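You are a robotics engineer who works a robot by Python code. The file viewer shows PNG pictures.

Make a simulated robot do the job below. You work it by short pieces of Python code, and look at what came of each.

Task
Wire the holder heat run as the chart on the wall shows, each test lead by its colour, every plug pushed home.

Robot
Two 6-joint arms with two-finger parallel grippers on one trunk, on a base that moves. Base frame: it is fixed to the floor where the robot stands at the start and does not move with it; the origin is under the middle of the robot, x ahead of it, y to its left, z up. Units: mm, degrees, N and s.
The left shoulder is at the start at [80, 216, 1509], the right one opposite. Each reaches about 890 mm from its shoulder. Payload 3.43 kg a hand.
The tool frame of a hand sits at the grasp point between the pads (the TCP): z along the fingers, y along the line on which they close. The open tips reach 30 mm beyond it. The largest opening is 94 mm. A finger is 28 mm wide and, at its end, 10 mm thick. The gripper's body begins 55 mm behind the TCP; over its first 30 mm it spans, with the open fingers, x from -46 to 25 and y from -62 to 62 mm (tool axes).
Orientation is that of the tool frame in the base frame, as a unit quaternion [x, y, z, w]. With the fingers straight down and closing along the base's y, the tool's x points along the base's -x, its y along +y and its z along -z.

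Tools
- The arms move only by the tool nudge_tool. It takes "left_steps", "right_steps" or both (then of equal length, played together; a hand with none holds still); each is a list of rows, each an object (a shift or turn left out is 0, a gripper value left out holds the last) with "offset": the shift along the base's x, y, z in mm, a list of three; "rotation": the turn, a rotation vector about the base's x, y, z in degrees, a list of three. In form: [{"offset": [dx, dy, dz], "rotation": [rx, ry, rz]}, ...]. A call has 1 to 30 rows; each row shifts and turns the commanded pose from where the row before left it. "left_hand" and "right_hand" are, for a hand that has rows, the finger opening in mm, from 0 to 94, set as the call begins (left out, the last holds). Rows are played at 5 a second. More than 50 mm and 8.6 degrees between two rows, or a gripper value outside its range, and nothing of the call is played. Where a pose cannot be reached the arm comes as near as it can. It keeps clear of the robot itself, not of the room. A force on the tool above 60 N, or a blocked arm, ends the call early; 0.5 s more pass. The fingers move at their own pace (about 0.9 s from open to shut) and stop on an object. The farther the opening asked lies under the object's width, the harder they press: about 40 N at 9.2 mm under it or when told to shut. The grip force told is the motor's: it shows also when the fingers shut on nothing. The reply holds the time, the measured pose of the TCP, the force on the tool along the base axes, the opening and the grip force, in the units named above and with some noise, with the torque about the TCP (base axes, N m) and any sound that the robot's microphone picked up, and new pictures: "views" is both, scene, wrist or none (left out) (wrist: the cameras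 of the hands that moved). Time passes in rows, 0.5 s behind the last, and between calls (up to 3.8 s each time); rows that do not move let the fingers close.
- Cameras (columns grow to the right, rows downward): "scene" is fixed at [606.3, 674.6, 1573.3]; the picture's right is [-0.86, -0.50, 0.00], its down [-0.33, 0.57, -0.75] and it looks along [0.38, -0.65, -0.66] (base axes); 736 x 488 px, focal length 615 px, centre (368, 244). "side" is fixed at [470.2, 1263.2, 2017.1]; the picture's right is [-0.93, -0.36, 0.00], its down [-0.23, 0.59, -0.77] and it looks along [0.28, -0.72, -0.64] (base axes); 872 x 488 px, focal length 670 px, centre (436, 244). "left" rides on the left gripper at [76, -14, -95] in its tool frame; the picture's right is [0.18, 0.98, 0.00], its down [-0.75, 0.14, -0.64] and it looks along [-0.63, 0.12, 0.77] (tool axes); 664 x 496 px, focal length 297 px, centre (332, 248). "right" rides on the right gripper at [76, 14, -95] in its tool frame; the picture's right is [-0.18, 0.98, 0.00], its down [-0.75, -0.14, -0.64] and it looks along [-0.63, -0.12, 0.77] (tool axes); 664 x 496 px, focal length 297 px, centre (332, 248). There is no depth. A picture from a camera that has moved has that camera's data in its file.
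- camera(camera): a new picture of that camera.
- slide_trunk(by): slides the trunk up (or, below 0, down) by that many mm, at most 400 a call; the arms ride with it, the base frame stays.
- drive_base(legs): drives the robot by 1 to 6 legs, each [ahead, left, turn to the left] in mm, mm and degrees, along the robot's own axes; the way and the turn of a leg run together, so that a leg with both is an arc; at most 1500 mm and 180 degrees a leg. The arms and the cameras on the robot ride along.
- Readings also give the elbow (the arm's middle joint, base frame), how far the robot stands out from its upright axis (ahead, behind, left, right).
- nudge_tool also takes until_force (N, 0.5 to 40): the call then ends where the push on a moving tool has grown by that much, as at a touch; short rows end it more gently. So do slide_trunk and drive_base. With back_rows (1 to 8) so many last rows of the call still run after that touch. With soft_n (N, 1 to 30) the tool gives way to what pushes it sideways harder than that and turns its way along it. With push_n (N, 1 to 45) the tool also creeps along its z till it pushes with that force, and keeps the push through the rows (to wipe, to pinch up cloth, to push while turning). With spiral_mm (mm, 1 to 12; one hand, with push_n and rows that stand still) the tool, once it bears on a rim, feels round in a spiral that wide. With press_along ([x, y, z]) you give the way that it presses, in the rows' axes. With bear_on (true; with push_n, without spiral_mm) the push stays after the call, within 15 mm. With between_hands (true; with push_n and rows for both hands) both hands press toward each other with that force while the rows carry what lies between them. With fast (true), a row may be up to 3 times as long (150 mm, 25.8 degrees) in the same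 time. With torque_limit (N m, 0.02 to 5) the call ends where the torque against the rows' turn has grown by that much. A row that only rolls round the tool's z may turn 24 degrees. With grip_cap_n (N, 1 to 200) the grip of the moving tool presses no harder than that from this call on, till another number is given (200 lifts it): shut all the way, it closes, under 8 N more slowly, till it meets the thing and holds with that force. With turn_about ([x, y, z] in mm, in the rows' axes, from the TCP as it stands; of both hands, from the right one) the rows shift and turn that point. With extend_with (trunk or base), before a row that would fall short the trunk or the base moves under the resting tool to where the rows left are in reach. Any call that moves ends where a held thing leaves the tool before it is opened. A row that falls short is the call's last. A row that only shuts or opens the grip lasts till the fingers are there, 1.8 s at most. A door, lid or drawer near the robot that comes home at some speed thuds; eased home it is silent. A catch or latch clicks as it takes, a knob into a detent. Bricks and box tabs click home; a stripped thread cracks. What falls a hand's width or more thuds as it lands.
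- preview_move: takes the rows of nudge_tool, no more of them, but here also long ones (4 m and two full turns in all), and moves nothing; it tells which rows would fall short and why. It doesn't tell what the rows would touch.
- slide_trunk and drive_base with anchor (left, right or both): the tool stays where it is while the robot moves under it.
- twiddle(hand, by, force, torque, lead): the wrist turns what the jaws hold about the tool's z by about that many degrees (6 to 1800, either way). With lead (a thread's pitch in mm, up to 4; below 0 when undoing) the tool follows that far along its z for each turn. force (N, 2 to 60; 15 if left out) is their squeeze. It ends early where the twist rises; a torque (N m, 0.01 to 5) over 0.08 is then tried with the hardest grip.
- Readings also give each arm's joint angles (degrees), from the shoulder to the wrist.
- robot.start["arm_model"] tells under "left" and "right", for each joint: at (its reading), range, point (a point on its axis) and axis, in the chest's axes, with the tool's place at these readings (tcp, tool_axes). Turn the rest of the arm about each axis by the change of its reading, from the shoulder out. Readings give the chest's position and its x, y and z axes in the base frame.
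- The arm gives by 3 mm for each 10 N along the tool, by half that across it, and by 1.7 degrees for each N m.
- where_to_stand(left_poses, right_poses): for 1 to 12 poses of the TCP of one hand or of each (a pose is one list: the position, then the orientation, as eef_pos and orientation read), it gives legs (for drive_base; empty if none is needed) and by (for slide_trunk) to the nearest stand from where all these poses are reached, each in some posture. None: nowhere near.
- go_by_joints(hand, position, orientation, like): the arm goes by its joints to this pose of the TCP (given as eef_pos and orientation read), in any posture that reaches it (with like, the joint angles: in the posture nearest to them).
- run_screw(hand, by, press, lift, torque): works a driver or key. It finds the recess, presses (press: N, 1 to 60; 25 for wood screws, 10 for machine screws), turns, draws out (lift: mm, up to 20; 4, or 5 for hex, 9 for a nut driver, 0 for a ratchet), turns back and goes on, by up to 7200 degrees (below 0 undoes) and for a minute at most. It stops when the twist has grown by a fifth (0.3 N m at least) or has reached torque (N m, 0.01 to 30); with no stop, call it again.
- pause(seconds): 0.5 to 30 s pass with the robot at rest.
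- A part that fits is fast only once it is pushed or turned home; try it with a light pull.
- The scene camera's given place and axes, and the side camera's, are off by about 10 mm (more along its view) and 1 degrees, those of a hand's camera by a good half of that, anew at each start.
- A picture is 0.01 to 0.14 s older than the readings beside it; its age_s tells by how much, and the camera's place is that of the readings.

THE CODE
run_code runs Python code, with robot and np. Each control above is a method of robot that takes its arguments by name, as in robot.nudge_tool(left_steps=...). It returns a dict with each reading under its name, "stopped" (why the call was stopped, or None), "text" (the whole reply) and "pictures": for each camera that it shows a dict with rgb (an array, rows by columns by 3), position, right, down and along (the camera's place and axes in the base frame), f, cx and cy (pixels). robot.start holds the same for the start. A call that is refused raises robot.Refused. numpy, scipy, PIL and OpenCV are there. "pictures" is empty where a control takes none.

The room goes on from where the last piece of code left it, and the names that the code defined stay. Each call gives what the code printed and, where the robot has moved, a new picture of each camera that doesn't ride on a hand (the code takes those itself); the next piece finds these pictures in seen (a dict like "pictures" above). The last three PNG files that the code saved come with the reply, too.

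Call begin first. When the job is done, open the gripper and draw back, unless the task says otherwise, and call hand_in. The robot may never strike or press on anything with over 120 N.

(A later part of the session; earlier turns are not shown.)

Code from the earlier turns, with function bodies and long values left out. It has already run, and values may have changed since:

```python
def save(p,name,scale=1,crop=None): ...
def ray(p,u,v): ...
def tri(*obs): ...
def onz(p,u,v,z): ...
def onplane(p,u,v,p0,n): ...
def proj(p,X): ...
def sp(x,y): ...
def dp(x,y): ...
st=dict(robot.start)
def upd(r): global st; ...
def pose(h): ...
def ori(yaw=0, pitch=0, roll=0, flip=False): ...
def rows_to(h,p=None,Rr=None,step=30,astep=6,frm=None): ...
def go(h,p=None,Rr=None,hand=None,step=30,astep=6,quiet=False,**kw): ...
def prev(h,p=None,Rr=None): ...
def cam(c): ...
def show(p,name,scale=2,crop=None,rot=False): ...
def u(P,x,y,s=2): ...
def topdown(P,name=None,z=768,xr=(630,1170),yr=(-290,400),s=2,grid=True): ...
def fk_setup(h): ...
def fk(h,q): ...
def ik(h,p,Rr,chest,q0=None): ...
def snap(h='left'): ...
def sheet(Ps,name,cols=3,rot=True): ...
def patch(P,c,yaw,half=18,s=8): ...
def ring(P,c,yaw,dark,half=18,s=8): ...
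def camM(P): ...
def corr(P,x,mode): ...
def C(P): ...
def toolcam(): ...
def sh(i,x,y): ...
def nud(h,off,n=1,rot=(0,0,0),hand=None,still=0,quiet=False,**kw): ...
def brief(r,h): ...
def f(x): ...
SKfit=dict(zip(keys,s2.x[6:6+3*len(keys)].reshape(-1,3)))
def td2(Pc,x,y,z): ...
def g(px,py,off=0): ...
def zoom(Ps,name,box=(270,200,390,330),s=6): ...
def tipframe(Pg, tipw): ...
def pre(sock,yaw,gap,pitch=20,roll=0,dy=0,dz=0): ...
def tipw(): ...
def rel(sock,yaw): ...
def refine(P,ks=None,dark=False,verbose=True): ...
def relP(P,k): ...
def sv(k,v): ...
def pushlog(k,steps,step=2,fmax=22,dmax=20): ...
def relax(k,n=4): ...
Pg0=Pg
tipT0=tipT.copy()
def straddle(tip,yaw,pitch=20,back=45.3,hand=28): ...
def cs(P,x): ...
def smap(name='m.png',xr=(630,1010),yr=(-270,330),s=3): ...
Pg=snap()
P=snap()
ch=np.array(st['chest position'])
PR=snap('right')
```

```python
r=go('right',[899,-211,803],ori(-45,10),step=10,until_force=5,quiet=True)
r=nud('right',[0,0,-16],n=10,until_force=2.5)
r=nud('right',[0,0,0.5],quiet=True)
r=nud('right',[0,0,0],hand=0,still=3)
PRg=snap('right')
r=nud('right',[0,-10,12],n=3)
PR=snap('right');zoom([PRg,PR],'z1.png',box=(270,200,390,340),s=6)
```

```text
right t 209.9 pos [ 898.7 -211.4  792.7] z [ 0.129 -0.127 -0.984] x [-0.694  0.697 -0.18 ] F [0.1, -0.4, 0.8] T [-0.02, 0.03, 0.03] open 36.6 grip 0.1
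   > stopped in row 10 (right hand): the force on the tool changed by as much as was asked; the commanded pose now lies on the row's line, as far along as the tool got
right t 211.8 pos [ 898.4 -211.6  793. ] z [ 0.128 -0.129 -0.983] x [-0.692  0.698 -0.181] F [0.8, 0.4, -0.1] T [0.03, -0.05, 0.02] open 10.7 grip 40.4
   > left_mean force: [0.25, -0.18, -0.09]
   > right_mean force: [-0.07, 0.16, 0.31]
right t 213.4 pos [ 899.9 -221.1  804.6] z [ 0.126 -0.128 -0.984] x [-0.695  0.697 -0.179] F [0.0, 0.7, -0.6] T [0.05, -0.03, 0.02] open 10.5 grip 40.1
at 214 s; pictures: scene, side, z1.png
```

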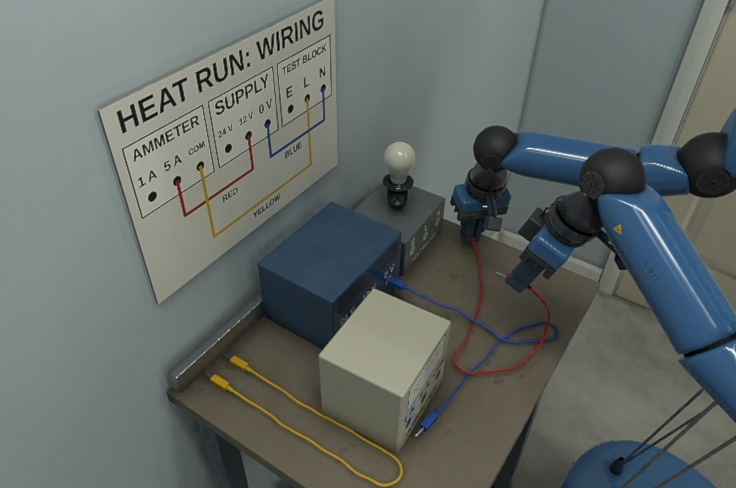

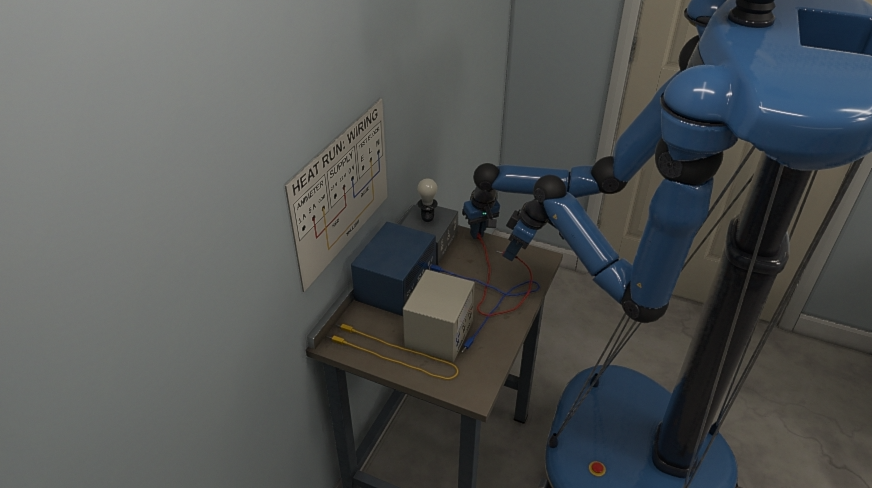

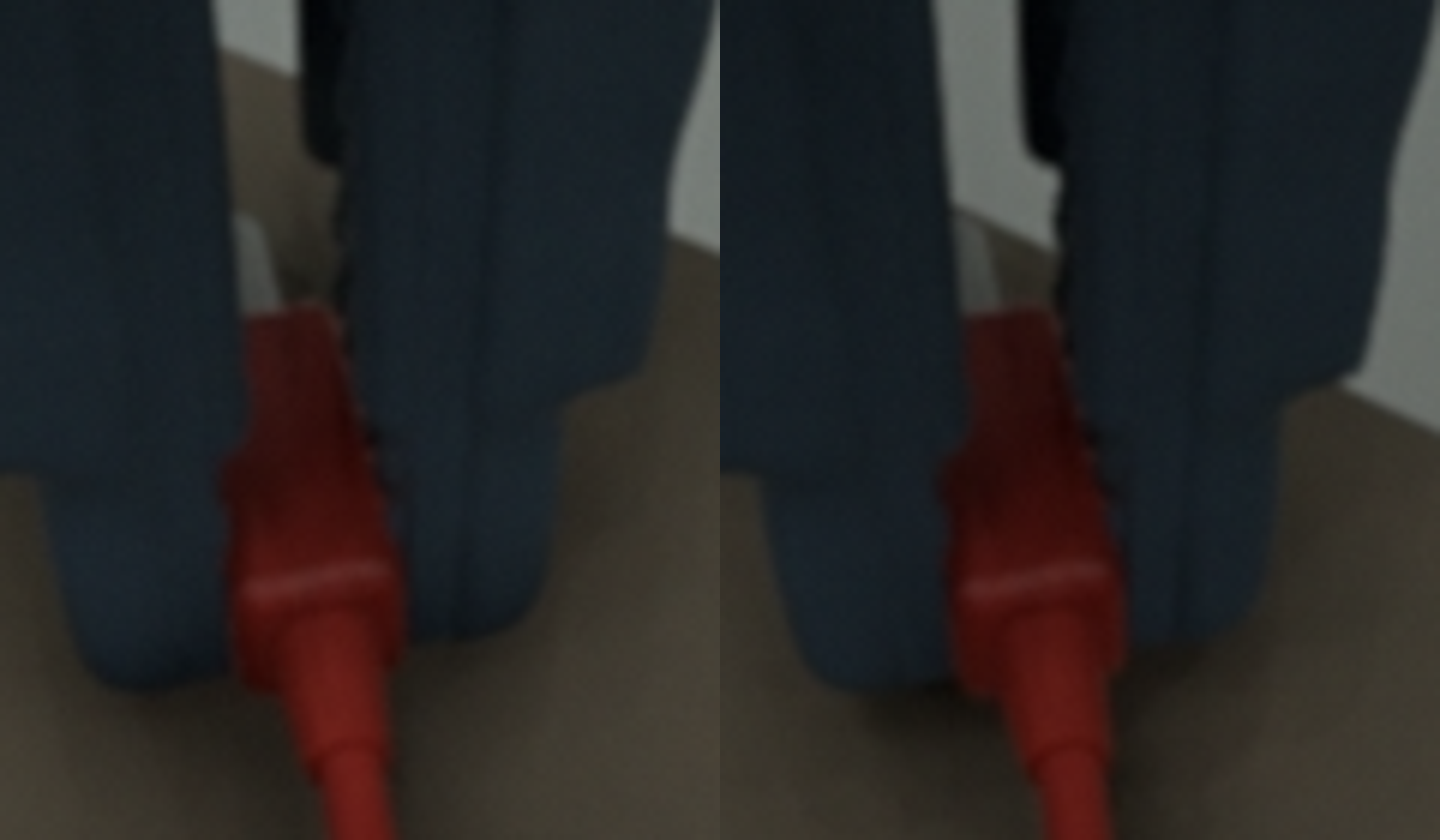

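```python
def both(pl,Rl,pr,Rr_,n,**kw):
    def rows(h,p,Rq):
        p0,r0=pose(h);d=(np.array(p,float)-p0)/n;rv=(Rq*r0.inv()).as_rotvec(degrees=True)/n
        return [{'offset':d.tolist(),'rotation':rv.tolist()} for _ in range(n)]
    r=upd(robot.nudge_tool(left_steps=rows('left',pl,Rl),right_steps=rows('right',pr,Rr_),**kw));brief(r,'left');brief(r,'right');return r
tipT=tipT0+ori(0,20).inv().apply([-1.2,0,0])
r=both([800,10,910],ori(-3.5,20,15),[895,-310,805],ori(-70,10),14,until_force=5)
p,Rr=pre(SKfit['s12'],-3.5,45,roll=15,dz=25,dy=-5)
r=both(p,Rr,[895,-400,805],ori(-80,10),14,until_force=5)
P=snap();show(P,'a.png',1.5,rot=True)
```

```text
left t 218.0 pos [799.    9.7 910.4] z [ 0.352  0.218 -0.91 ] x [-0.934  0.142 -0.327] F [0.5, -0.4, -0.1] T [0.0, 0.01, 0.02] open 10.4 grip 40.1
right t 218.0 pos [ 892.7 -311.2  805. ] z [ 0.065 -0.162 -0.985] x [-0.34   0.924 -0.174] F [-0.9, -0.9, -0.3] T [0.0, -0.01, 0.02] open 10.5 grip 40.2
left t 222.7 pos [880.7  44.5 856.3] z [ 0.364  0.223 -0.904] x [-0.93   0.148 -0.338] F [0.7, -0.4, -0.6] T [-0.02, 0.0, 0.02] open 10.4 grip 39.8
right t 222.7 pos [ 894.8 -398.6  803. ] z [ 0.026 -0.167 -0.986] x [-0.173  0.97  -0.169] F [-0.1, 0.5, -0.1] T [-0.01, -0.01, -0.02] open 10.5 grip 40.1
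at 223 s; pictures: scene, side, a.png
```

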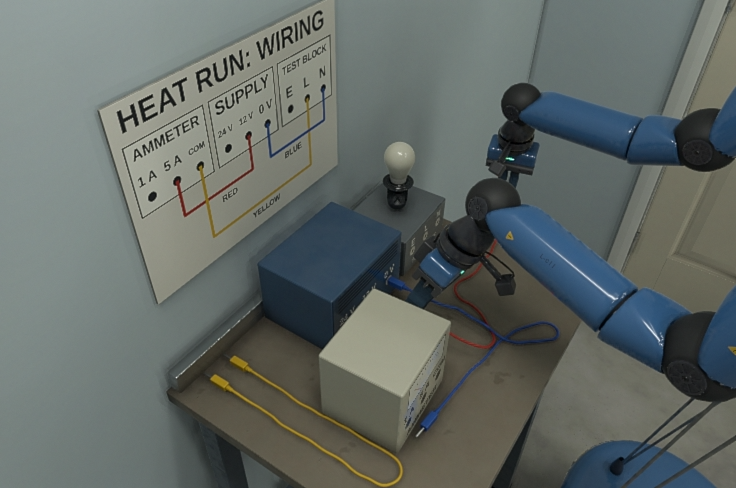

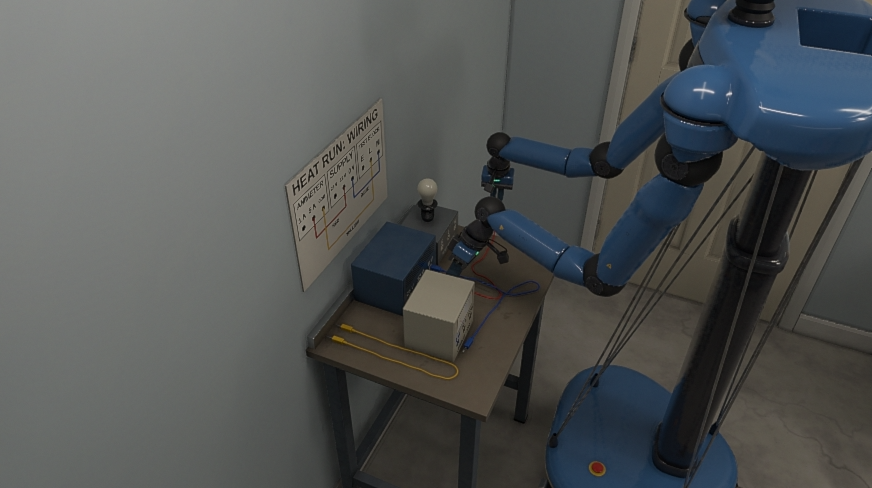

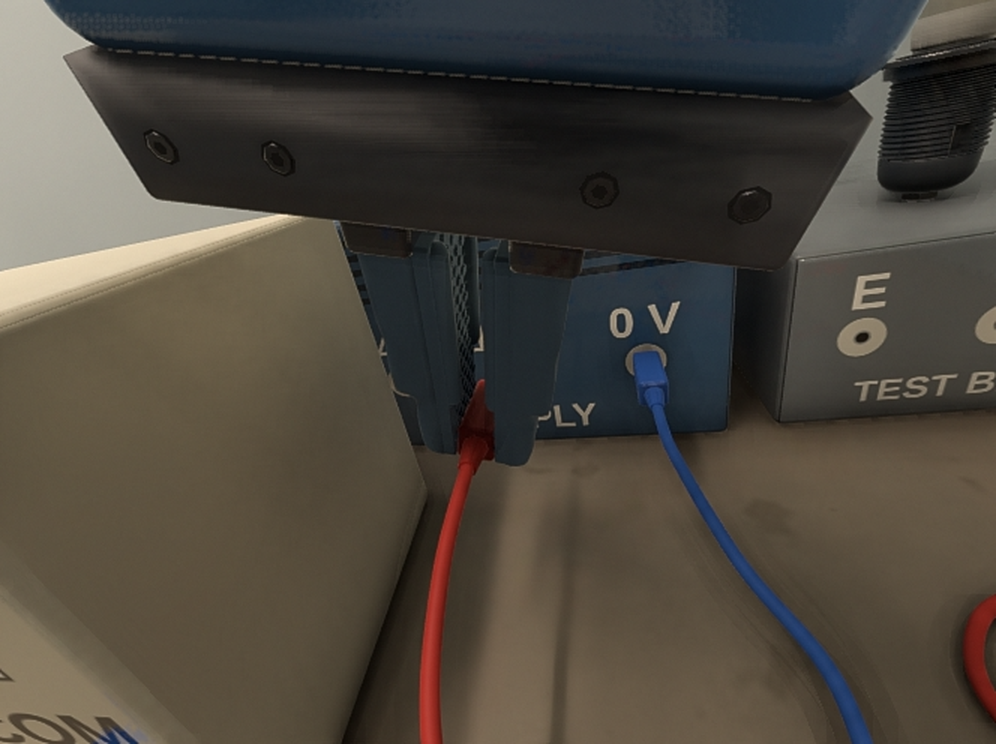

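```python
r=go('left',*pre(SKfit['s12'],-3.5,20,roll=15,dz=0.6),step=8,until_force=4)
def align(k,gap,aim=(-0.2,0.6),ks=None):
    P=snap();e=relP(refine(P,ks),k);print('now',e,'raw',relP(P,k))
    r=nud('left',sv(k,[-gap-e[0],aim[0]-e[1],aim[1]-e[2]]),n=max(1,int(abs(gap+e[0])/3)),until_force=4,quiet=True)
    if r['stopped']: print(r['stopped'])
    P=snap();e=relP(refine(P,ks),k);print('then',e,'raw',relP(P,k));return P,e
P,e=align('s12',6,ks=['s24','E','L'])
show(P,'a.png',1.5,rot=True)
```

```text
left t 225.0 pos [905.1  47.9 831.3] z [ 0.355  0.219 -0.909] x [-0.933  0.148 -0.328] F [0.7, -0.1, 0.0] T [0.0, -0.03, -0.02] open 10.4 grip 39.8
rings ['E'] corr [ 0.17  0.3  -0.09  0.    0.    0.01] res 0.01
now [-2.013e+01  1.000e-02  3.900e-01] raw [-20.29  -0.31   0.47]
rings ['s24', 'E'] corr [-0.62  1.06  0.56 -0.07 -0.    0.05] res 0.09
then [-7.02 -1.33  0.93] raw [-6.34 -2.36  0.37]
at 227 s; pictures: scene, side, a.png
```

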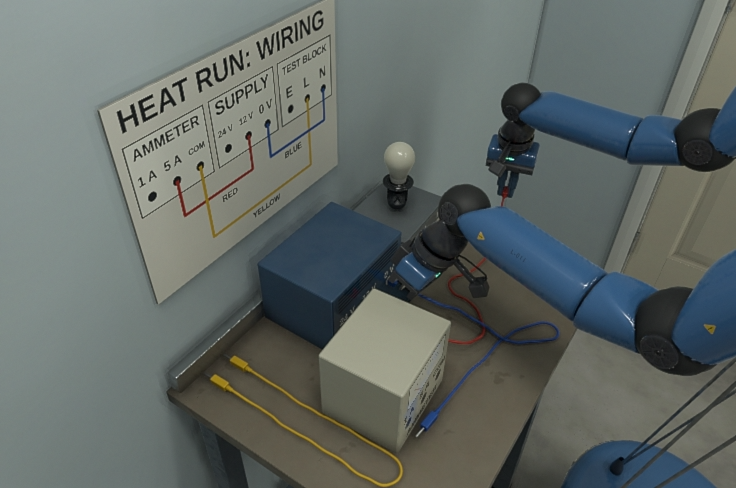

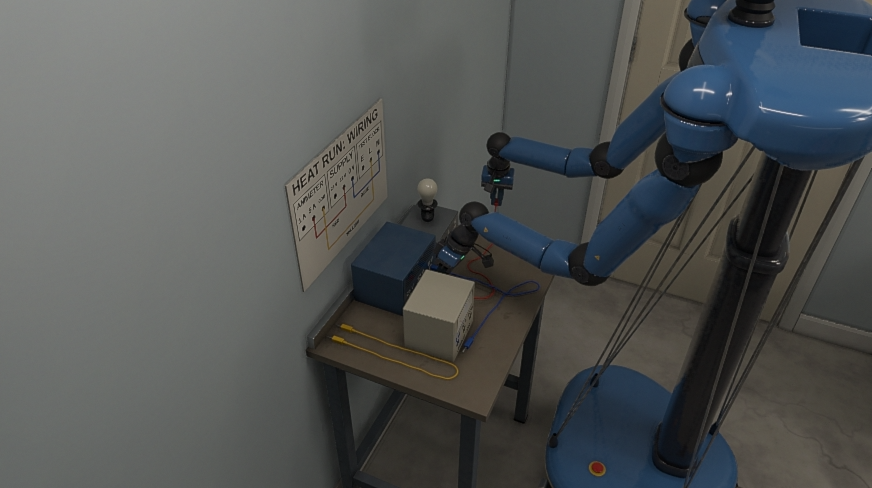

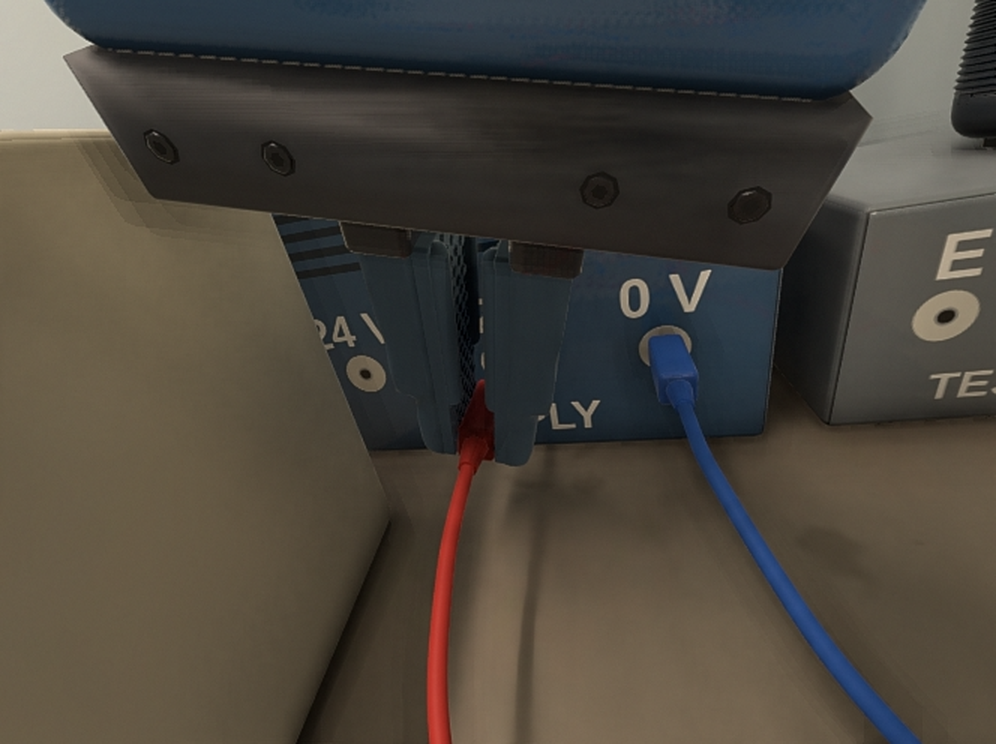

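```python
P,e=align('s12',3.5,ks=['s24','E'])
r=nud('left',sv('s12',[9,0,0]),n=9,until_force=4)
P=snap();e=relP(refine(P,['s24','E']),'s12');print(e,relP(P,'s12'),st['left_mean force'])
```

```text
rings ['s24', 'E'] corr [-0.58  1.09  0.51 -0.06  0.    0.05] res 0.08
now [-7.08 -1.3   0.88] raw [-6.44 -2.36  0.37]
rings ['s24'] corr [ 0.11  0.09  0.33  0.   -0.   -0.  ] res 0.01
then [-3.72  0.9   0.4 ] raw [-3.82  0.8   0.07]
left t 230.9 pos [929.8  46.2 831.4] z [ 0.354  0.219 -0.909] x [-0.933  0.148 -0.328] F [-1.9, 0.6, 0.7] T [0.03, 0.05, 0.02] open 10.4 grip 40.5
rings ['s24'] corr [-0.03  0.32  0.33  0.01 -0.    0.  ] res 0.01
[ 4.97 -0.25  0.71] [ 5.02 -0.57  0.38] [-2.57, 0.58, 0.91]
at 231 s; pictures: scene, side
```

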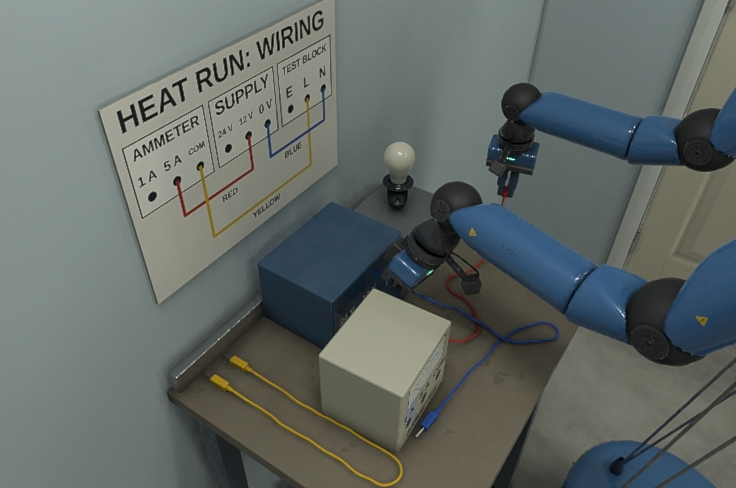

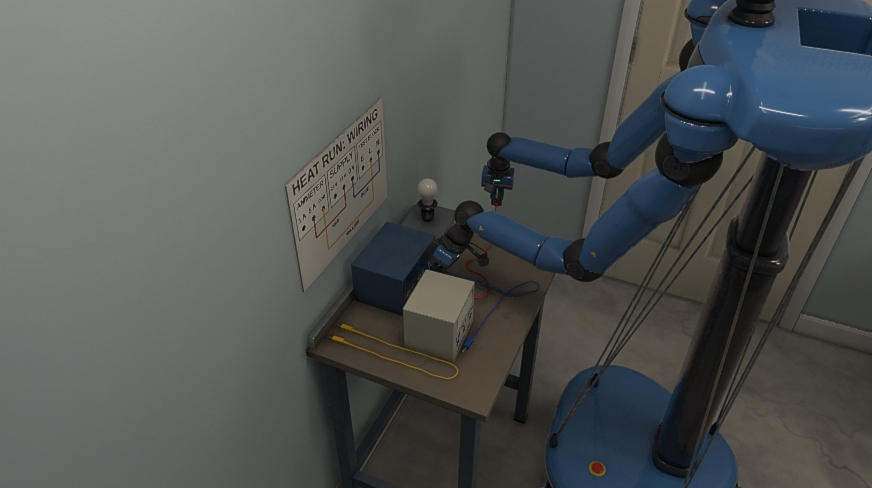

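```python
P=pushlog('s12',12,fmax=15.5)
zoom([Pg,P],'z1.png',box=(290,230,360,320),s=8)
```

```text
[7.66 0.15 0.54] [-2.8 -0.7  0.4] 10.4 []
[ 9.16 -0.13  0.67] [-3.1 -0.6 -0.4] 10.4 []
[10.41 -0.39  0.91] [-3.2 -0.3  0. ] 10.4 []
[11.35 -0.42  0.78] [-5.7 -0.5  0.9] 10.4 []
[12.64 -0.28  0.58] [-7.9 -0.6  0.2] 10.4 []
[13.27 -0.27  0.54] [-10.8  -0.3   1.9] 10.4 []
[16.64 -0.36  0.59] [-8.4  0.9  0.8] 10.4 ['heard: snap']
[17.05 -0.65  0.82] [-9.9  0.2 -0.7] 10.4 []
[17.13 -0.63  0.79] [-14.5   0.8   2.5] 10.4 []
[17.13 -0.66  0.89] [-16.4  -0.2   3.1] 10.4 []
at 245 s; pictures: scene, side, z1.png
```

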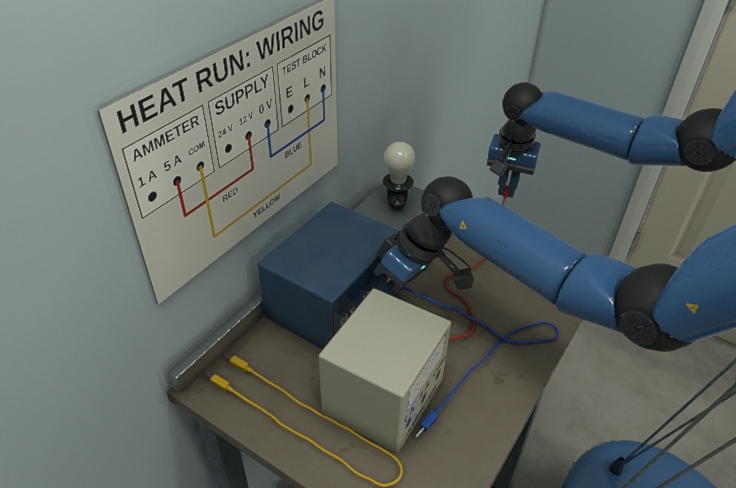

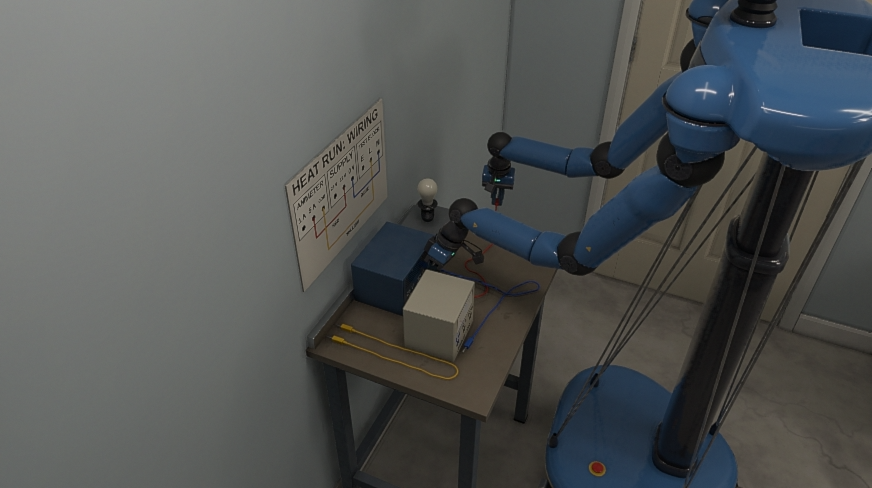

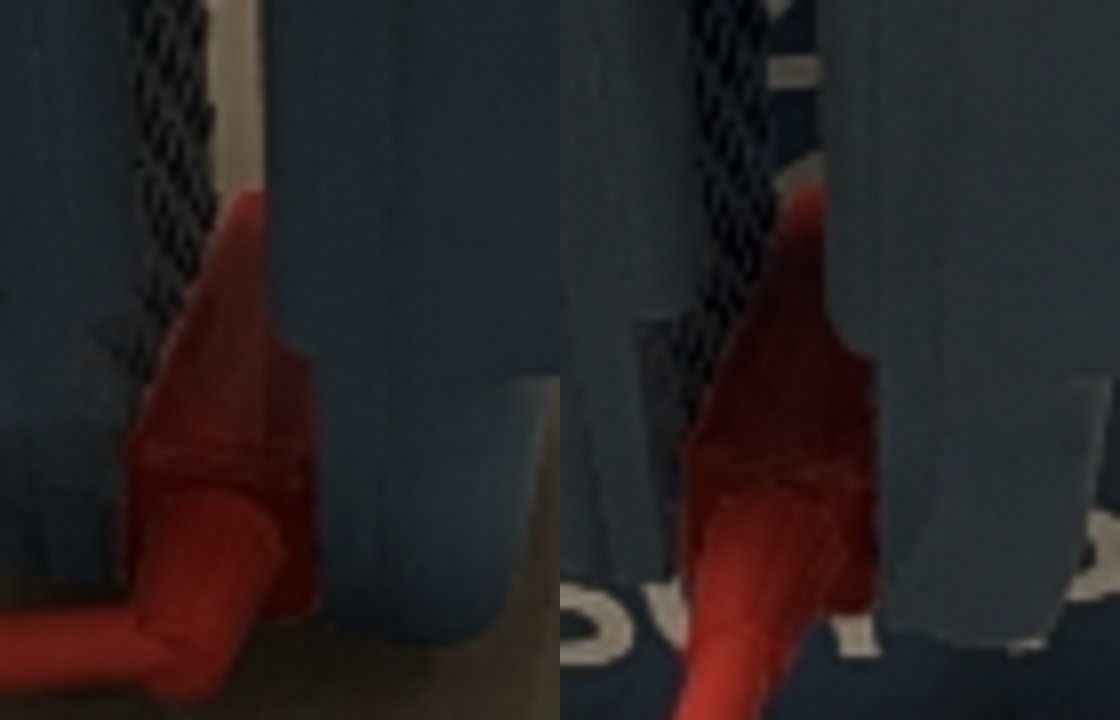

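```python
relax('s12')
r=go('right',[905,-475,800],ori(-88,10),step=6,until_force=2.5)
r=nud('left',[0,0,0],hand=26,still=3,quiet=True)
r=nud('left',[-18,-12,45],n=5,until_force=5)
r=go('left',[830,0,930],ori(-3,15),hand=40)
P=snap();show(P,'a.png',1.5,rot=True)
r=go('left',[740,20,920],ori(-3,5),hand=94)
P=snap();topdown(C(P),'b.png',z=766,xr=(630,1000),yr=(-260,260),s=3)
```

```text
relax [-7.43, 1.34, -0.48]
relax [-1.95, 0.09, -1.88]
relax [-1.66, 0.44, -0.28]
right t 252.2 pos [ 903.7 -474.3  799.2] z [ 0.003 -0.172 -0.985] x [-0.032  0.985 -0.172] F [-0.5, -0.3, 0.0] T [0.01, 0.0, -0.03] open 10.5 grip 40.3
left t 256.1 pos [924.4  32.1 877.5] z [ 0.35   0.224 -0.909] x [-0.935  0.144 -0.325] F [0.1, 0.0, -0.5] T [0.02, -0.02, 0.01] open 25.9 grip 0.0
left t 257.4 pos [ 8.302e+02 -6.000e-01  9.285e+02] z [ 0.259 -0.017 -0.966] x [-0.964  0.054 -0.26 ] F [0.0, -0.1, 0.4] T [0.01, 0.0, 0.02] open 39.4 grip 0.1
left t 259.3 pos [740.5  22.8 921.2] z [ 0.088 -0.    -0.996] x [-0.995  0.05  -0.088] F [0.0, 0.4, 0.0] T [0.01, 0.02, -0.01] open 94.0 grip 0.0
at 260 s; pictures: scene, side, a.png, b.png
```

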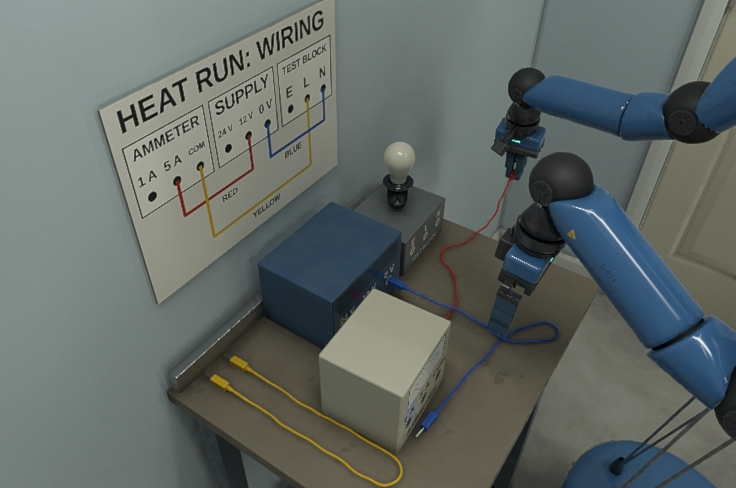

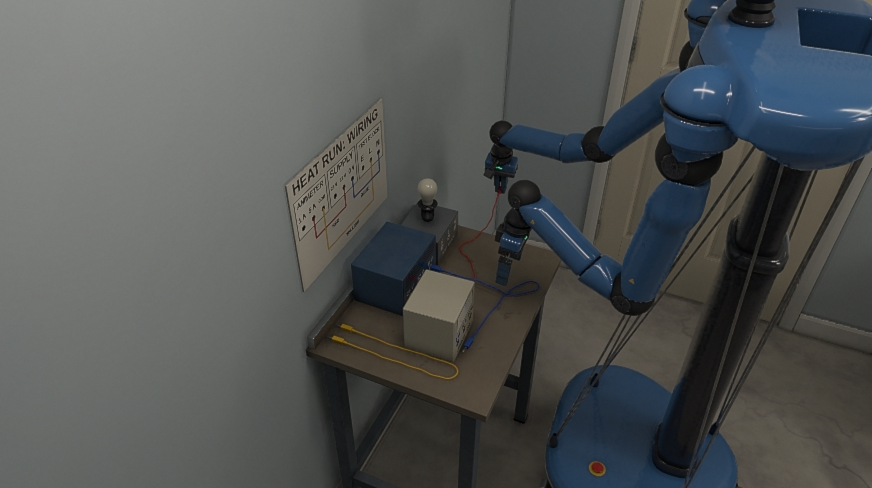

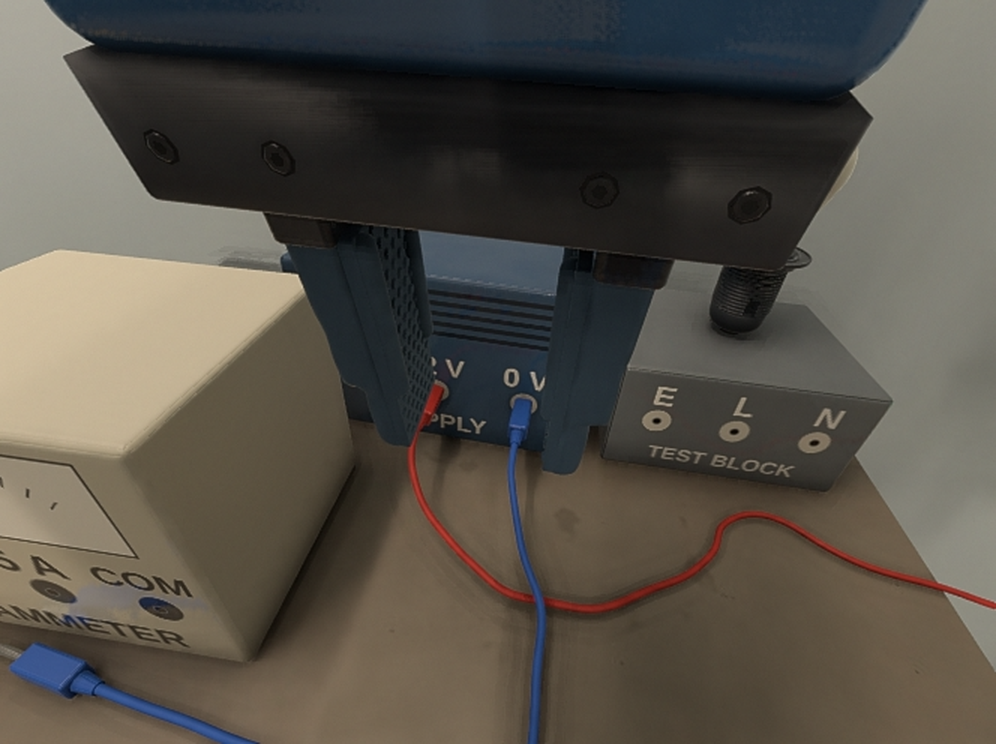

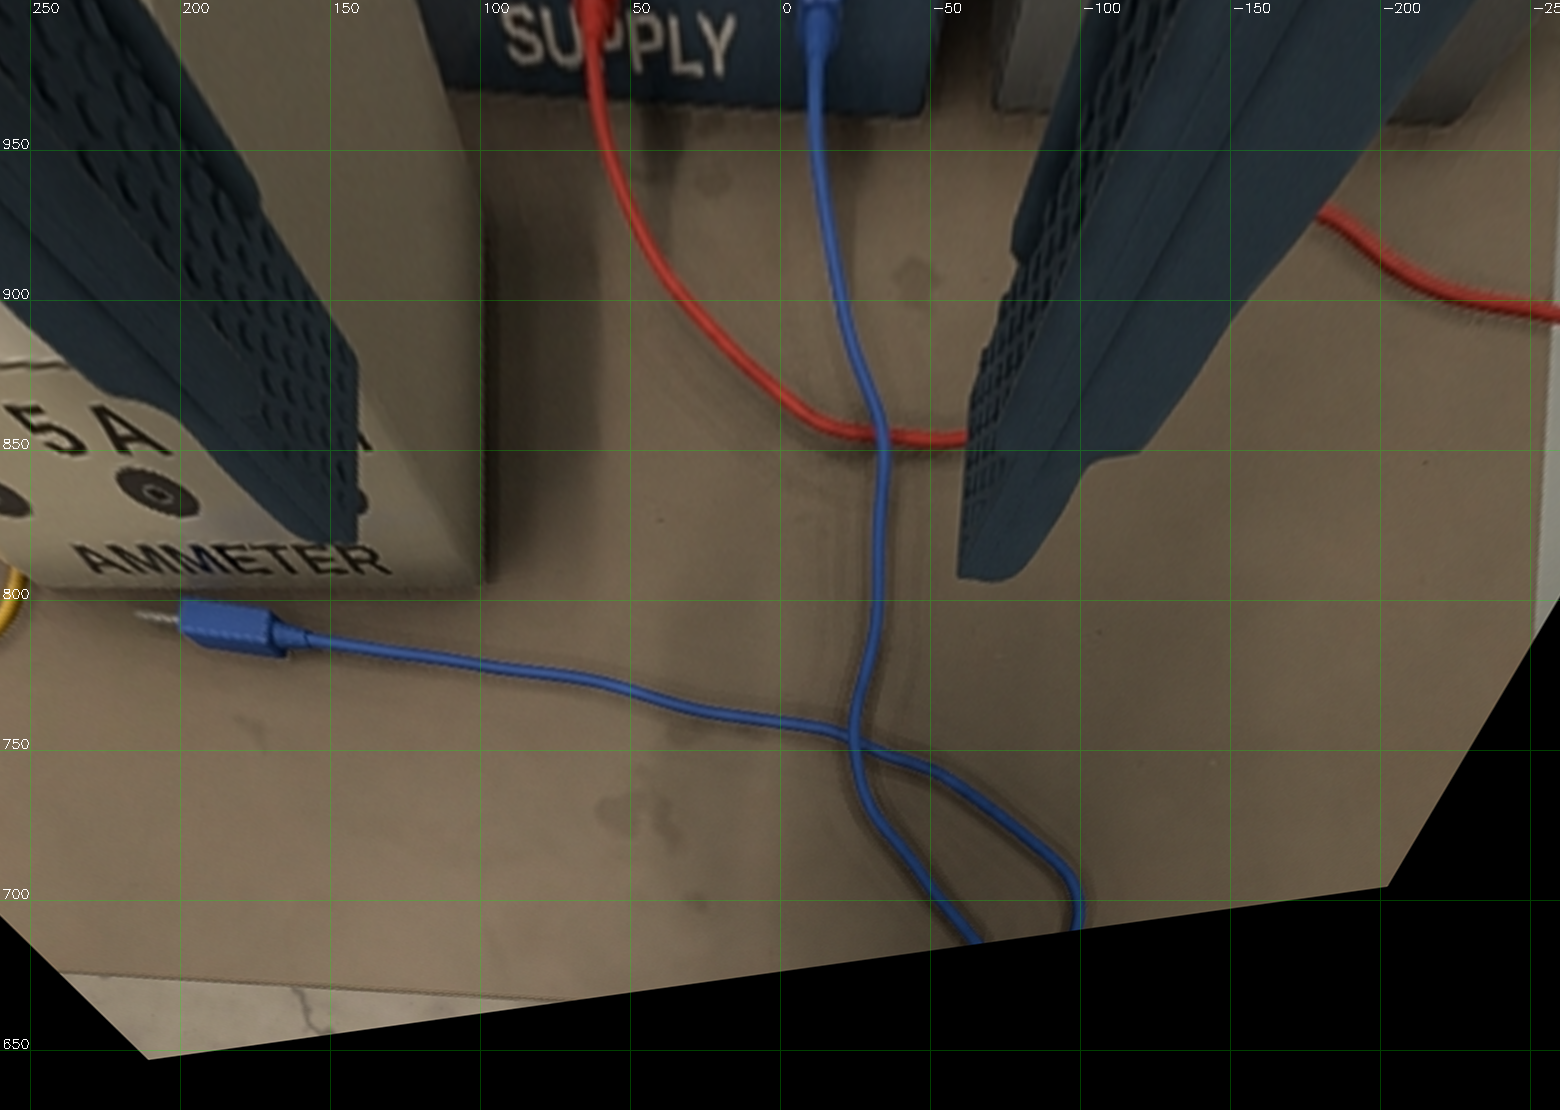

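```python
def pinch(h,xy,yaw,op=20,pitch=0,zt=None):
    r=go(h,[*xy,830],ori(yaw,pitch),hand=op,quiet=True)
    r=go(h,[*xy,799],ori(yaw,pitch),step=10,until_force=4,quiet=True)
    r=nud(h,[0,0,-14],n=10,until_force=2.5)
    return snap(h)
r=go('left',[735,-40,880],ori(-110,0),hand=20)
P=pinch('left',[741,-54],-117);show(P,'a.png',1.5,rot=True)
r=nud('left',[0,0,0.3],quiet=True)
r=nud('left',[0,0,0],hand=0,still=4,grip_cap_n=15)
```

```text
left t 263.9 pos [734.6 -41.5 880.4] z [-0.002  0.003 -1.   ] x [0.346 0.938 0.002] F [0.1, -0.6, -0.8] T [0.02, 0.0, -0.02] open 20.3 grip 0.1
left t 268.3 pos [740.3 -52.5 794.7] z [ 0.    -0.004 -1.   ] x [ 0.453  0.892 -0.004] F [-0.5, 0.2, 0.8] T [0.01, 0.04, -0.03] open 20.4 grip 0.3
   > stopped in row 7 (left hand): the force on the tool changed by as much as was asked; the commanded pose now lies on the row's line, as far along as the tool got
left t 275.0 pos [739.8 -53.  794.8] z [-0.004 -0.005 -1.   ] x [ 0.451  0.892 -0.006] F [0.2, 0.1, 1.6] T [0.04, -0.01, 0.02] open 0.0 grip 0.6
   > left_mean force: [0.05, 0.31, 0.86]
   > right_mean force: [-0.07, -0.02, -0.18]
at 275 s; pictures: scene, side, a.png
```

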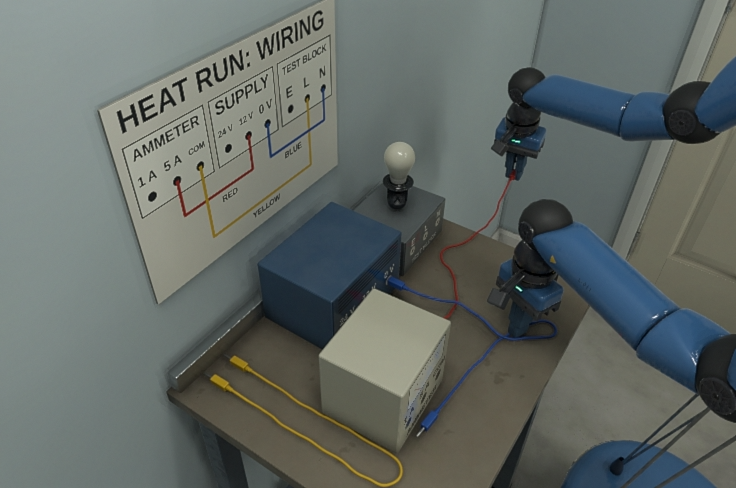

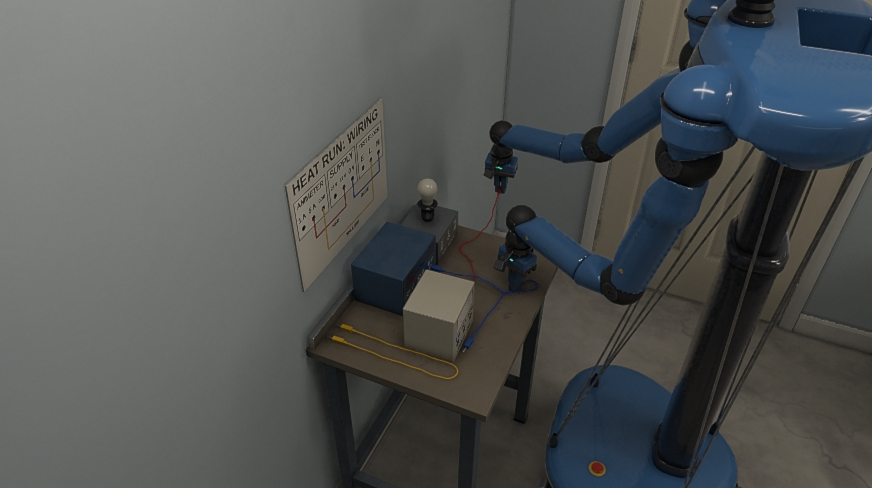

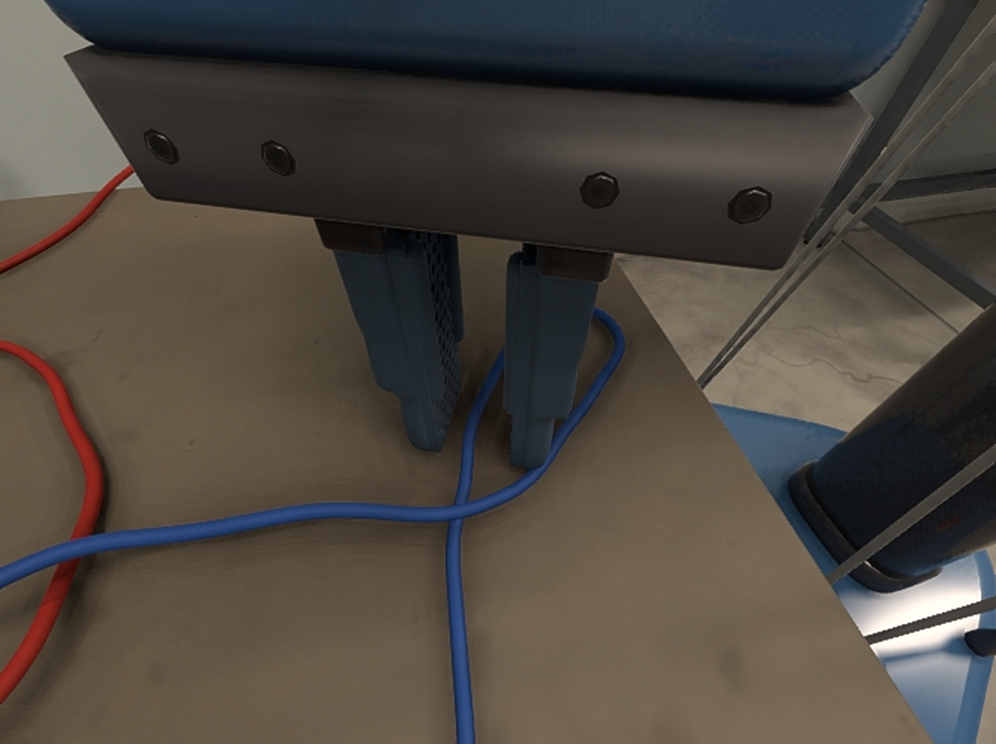

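```python
r=nud('left',[0,0,25],n=3,hand=0)
r=nud('left',[0,0,15],n=2,hand=40,still=2)
P=snap();topdown(C(P),'b.png',z=765.5,xr=(660,800),yr=(-140,20),s=6)
```

```text
left t 276.0 pos [738.8 -53.1 820.1] z [-0.001 -0.006 -1.   ] x [ 0.451  0.892 -0.006] F [0.9, -0.4, 0.0] T [0.02, 0.02, 0.02] open 0.0 grip 0.5
left t 276.9 pos [738.9 -55.1 834.2] z [-0.004 -0.005 -1.   ] x [ 0.451  0.892 -0.006] F [-0.1, -0.8, 0.3] T [0.0, -0.01, 0.0] open 40.0 grip 0.1
   > left_mean force: [-0.48, 0.33, 0.63]
   > right_mean force: [-0.3, -0.31, 0.07]
at 277 s; pictures: scene, side, b.png
```

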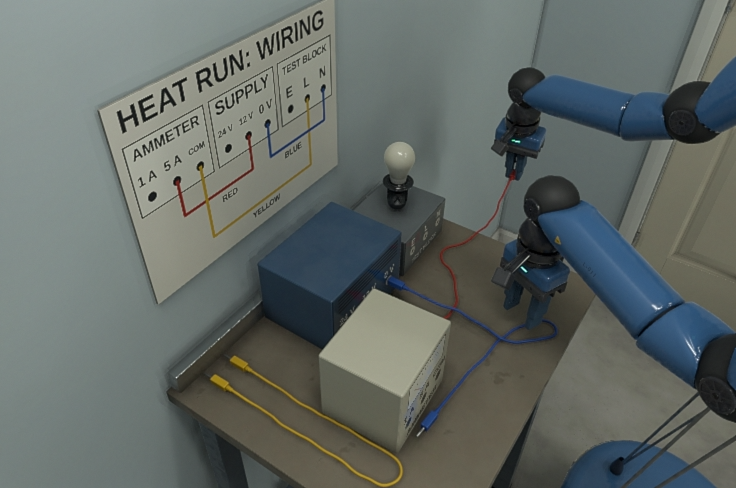

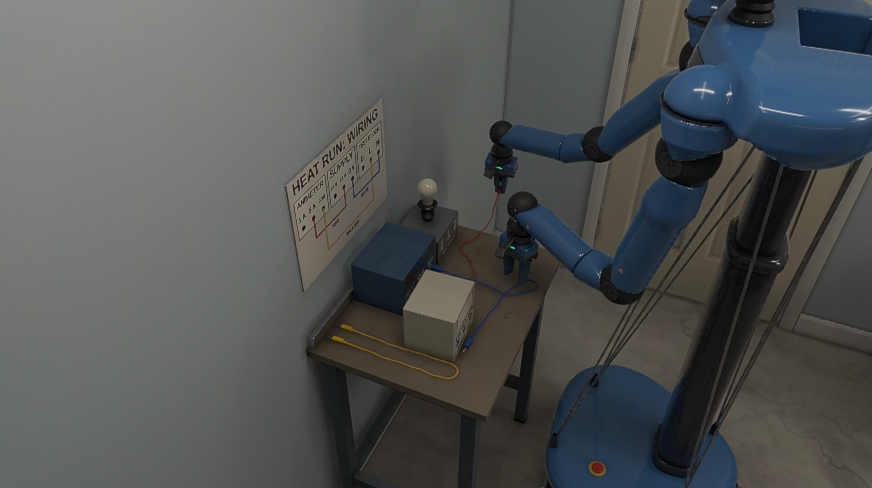

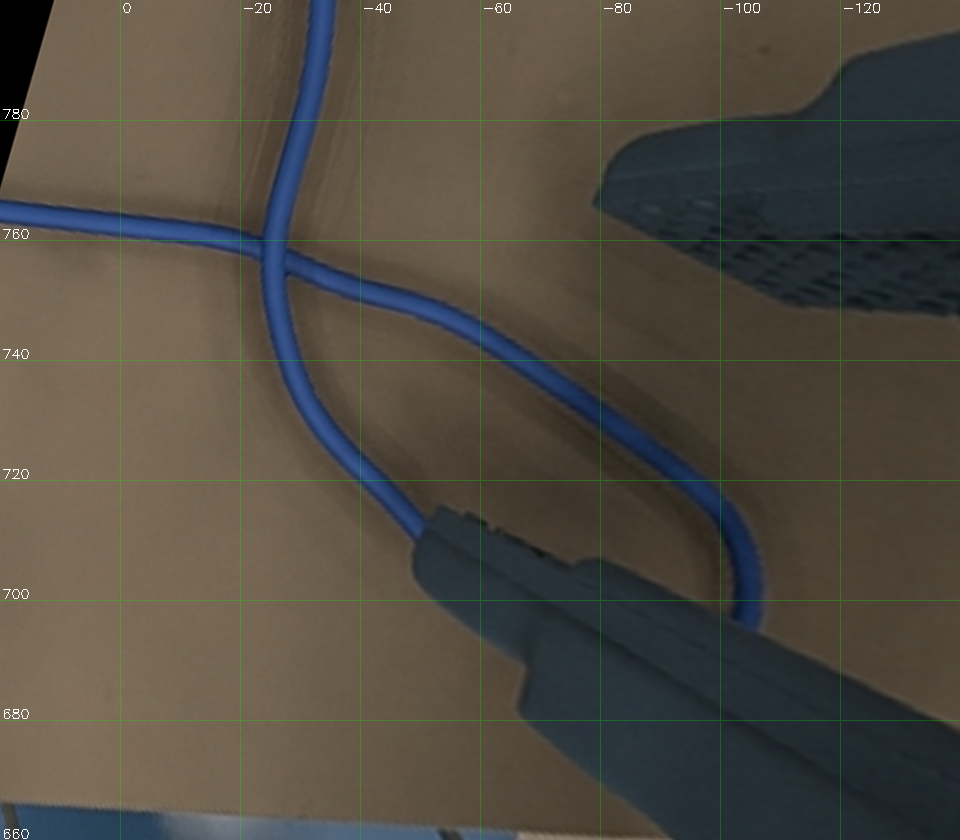

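```python
P=pinch('left',[739.5,-68],-123,op=14)
if st['left_eef_pos'][2]<792.5:
    r=nud('left',[0,0,0.3],quiet=True)
    r=nud('left',[0,0,0],hand=0,still=4)
P=snap();show(P,'a.png',1.5,rot=True)
```

```text
left t 282.9 pos [739.5 -69.2 791.9] z [ 0.001 -0.002 -1.   ] x [ 0.539  0.842 -0.001] F [0.7, 0.4, 0.7] T [-0.02, -0.01, -0.01] open 15.7 grip 0.3
   > stopped in row 8 (left hand): the force on the tool changed by as much as was asked; the commanded pose now lies on the row's line, as far along as the tool got
left t 285.7 pos [739.1 -67.8 789.6] z [ 0.  0. -1.] x [0.539 0.842 0.   ] F [-0.6, 0.0, 0.5] T [0.0, 0.03, 0.03] open 3.2 grip 17.6
   > left_mean force: [-0.26, -0.14, 1.08]
   > right_mean force: [-0.13, -0.08, -0.18]
at 286 s; pictures: scene, side, a.png
```

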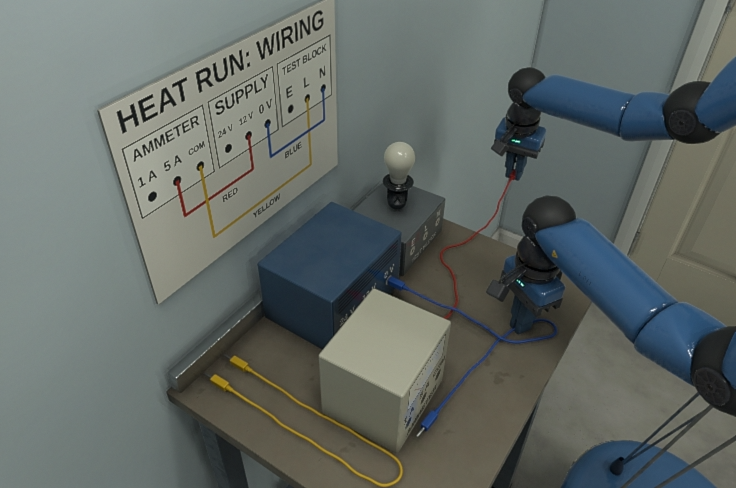

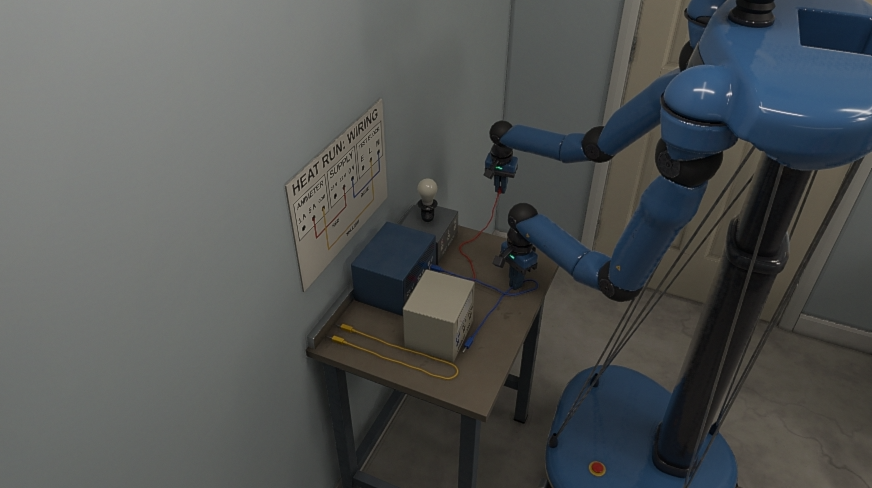

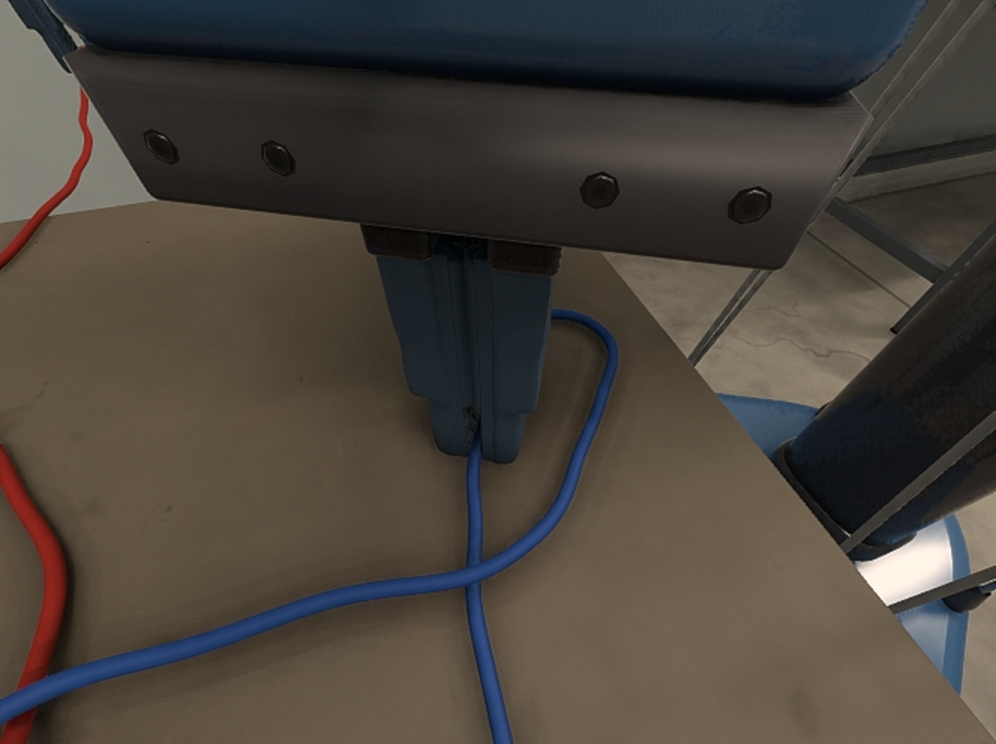

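```python
r=nud('left',[0,-5,6],n=2,quiet=True)
r=go('left',[750,-215,797],ori(-110,0),step=8,until_force=3)
smap()
```

```text
left t 292.9 pos [ 751.  -214.7  796.1] z [ 0.001  0.006 -1.   ] x [0.348 0.937 0.006] F [0.2, 0.1, -0.7] T [0.05, -0.01, 0.0] open 3.2 grip 17.1
at 293 s; pictures: scene, side, m.png
```

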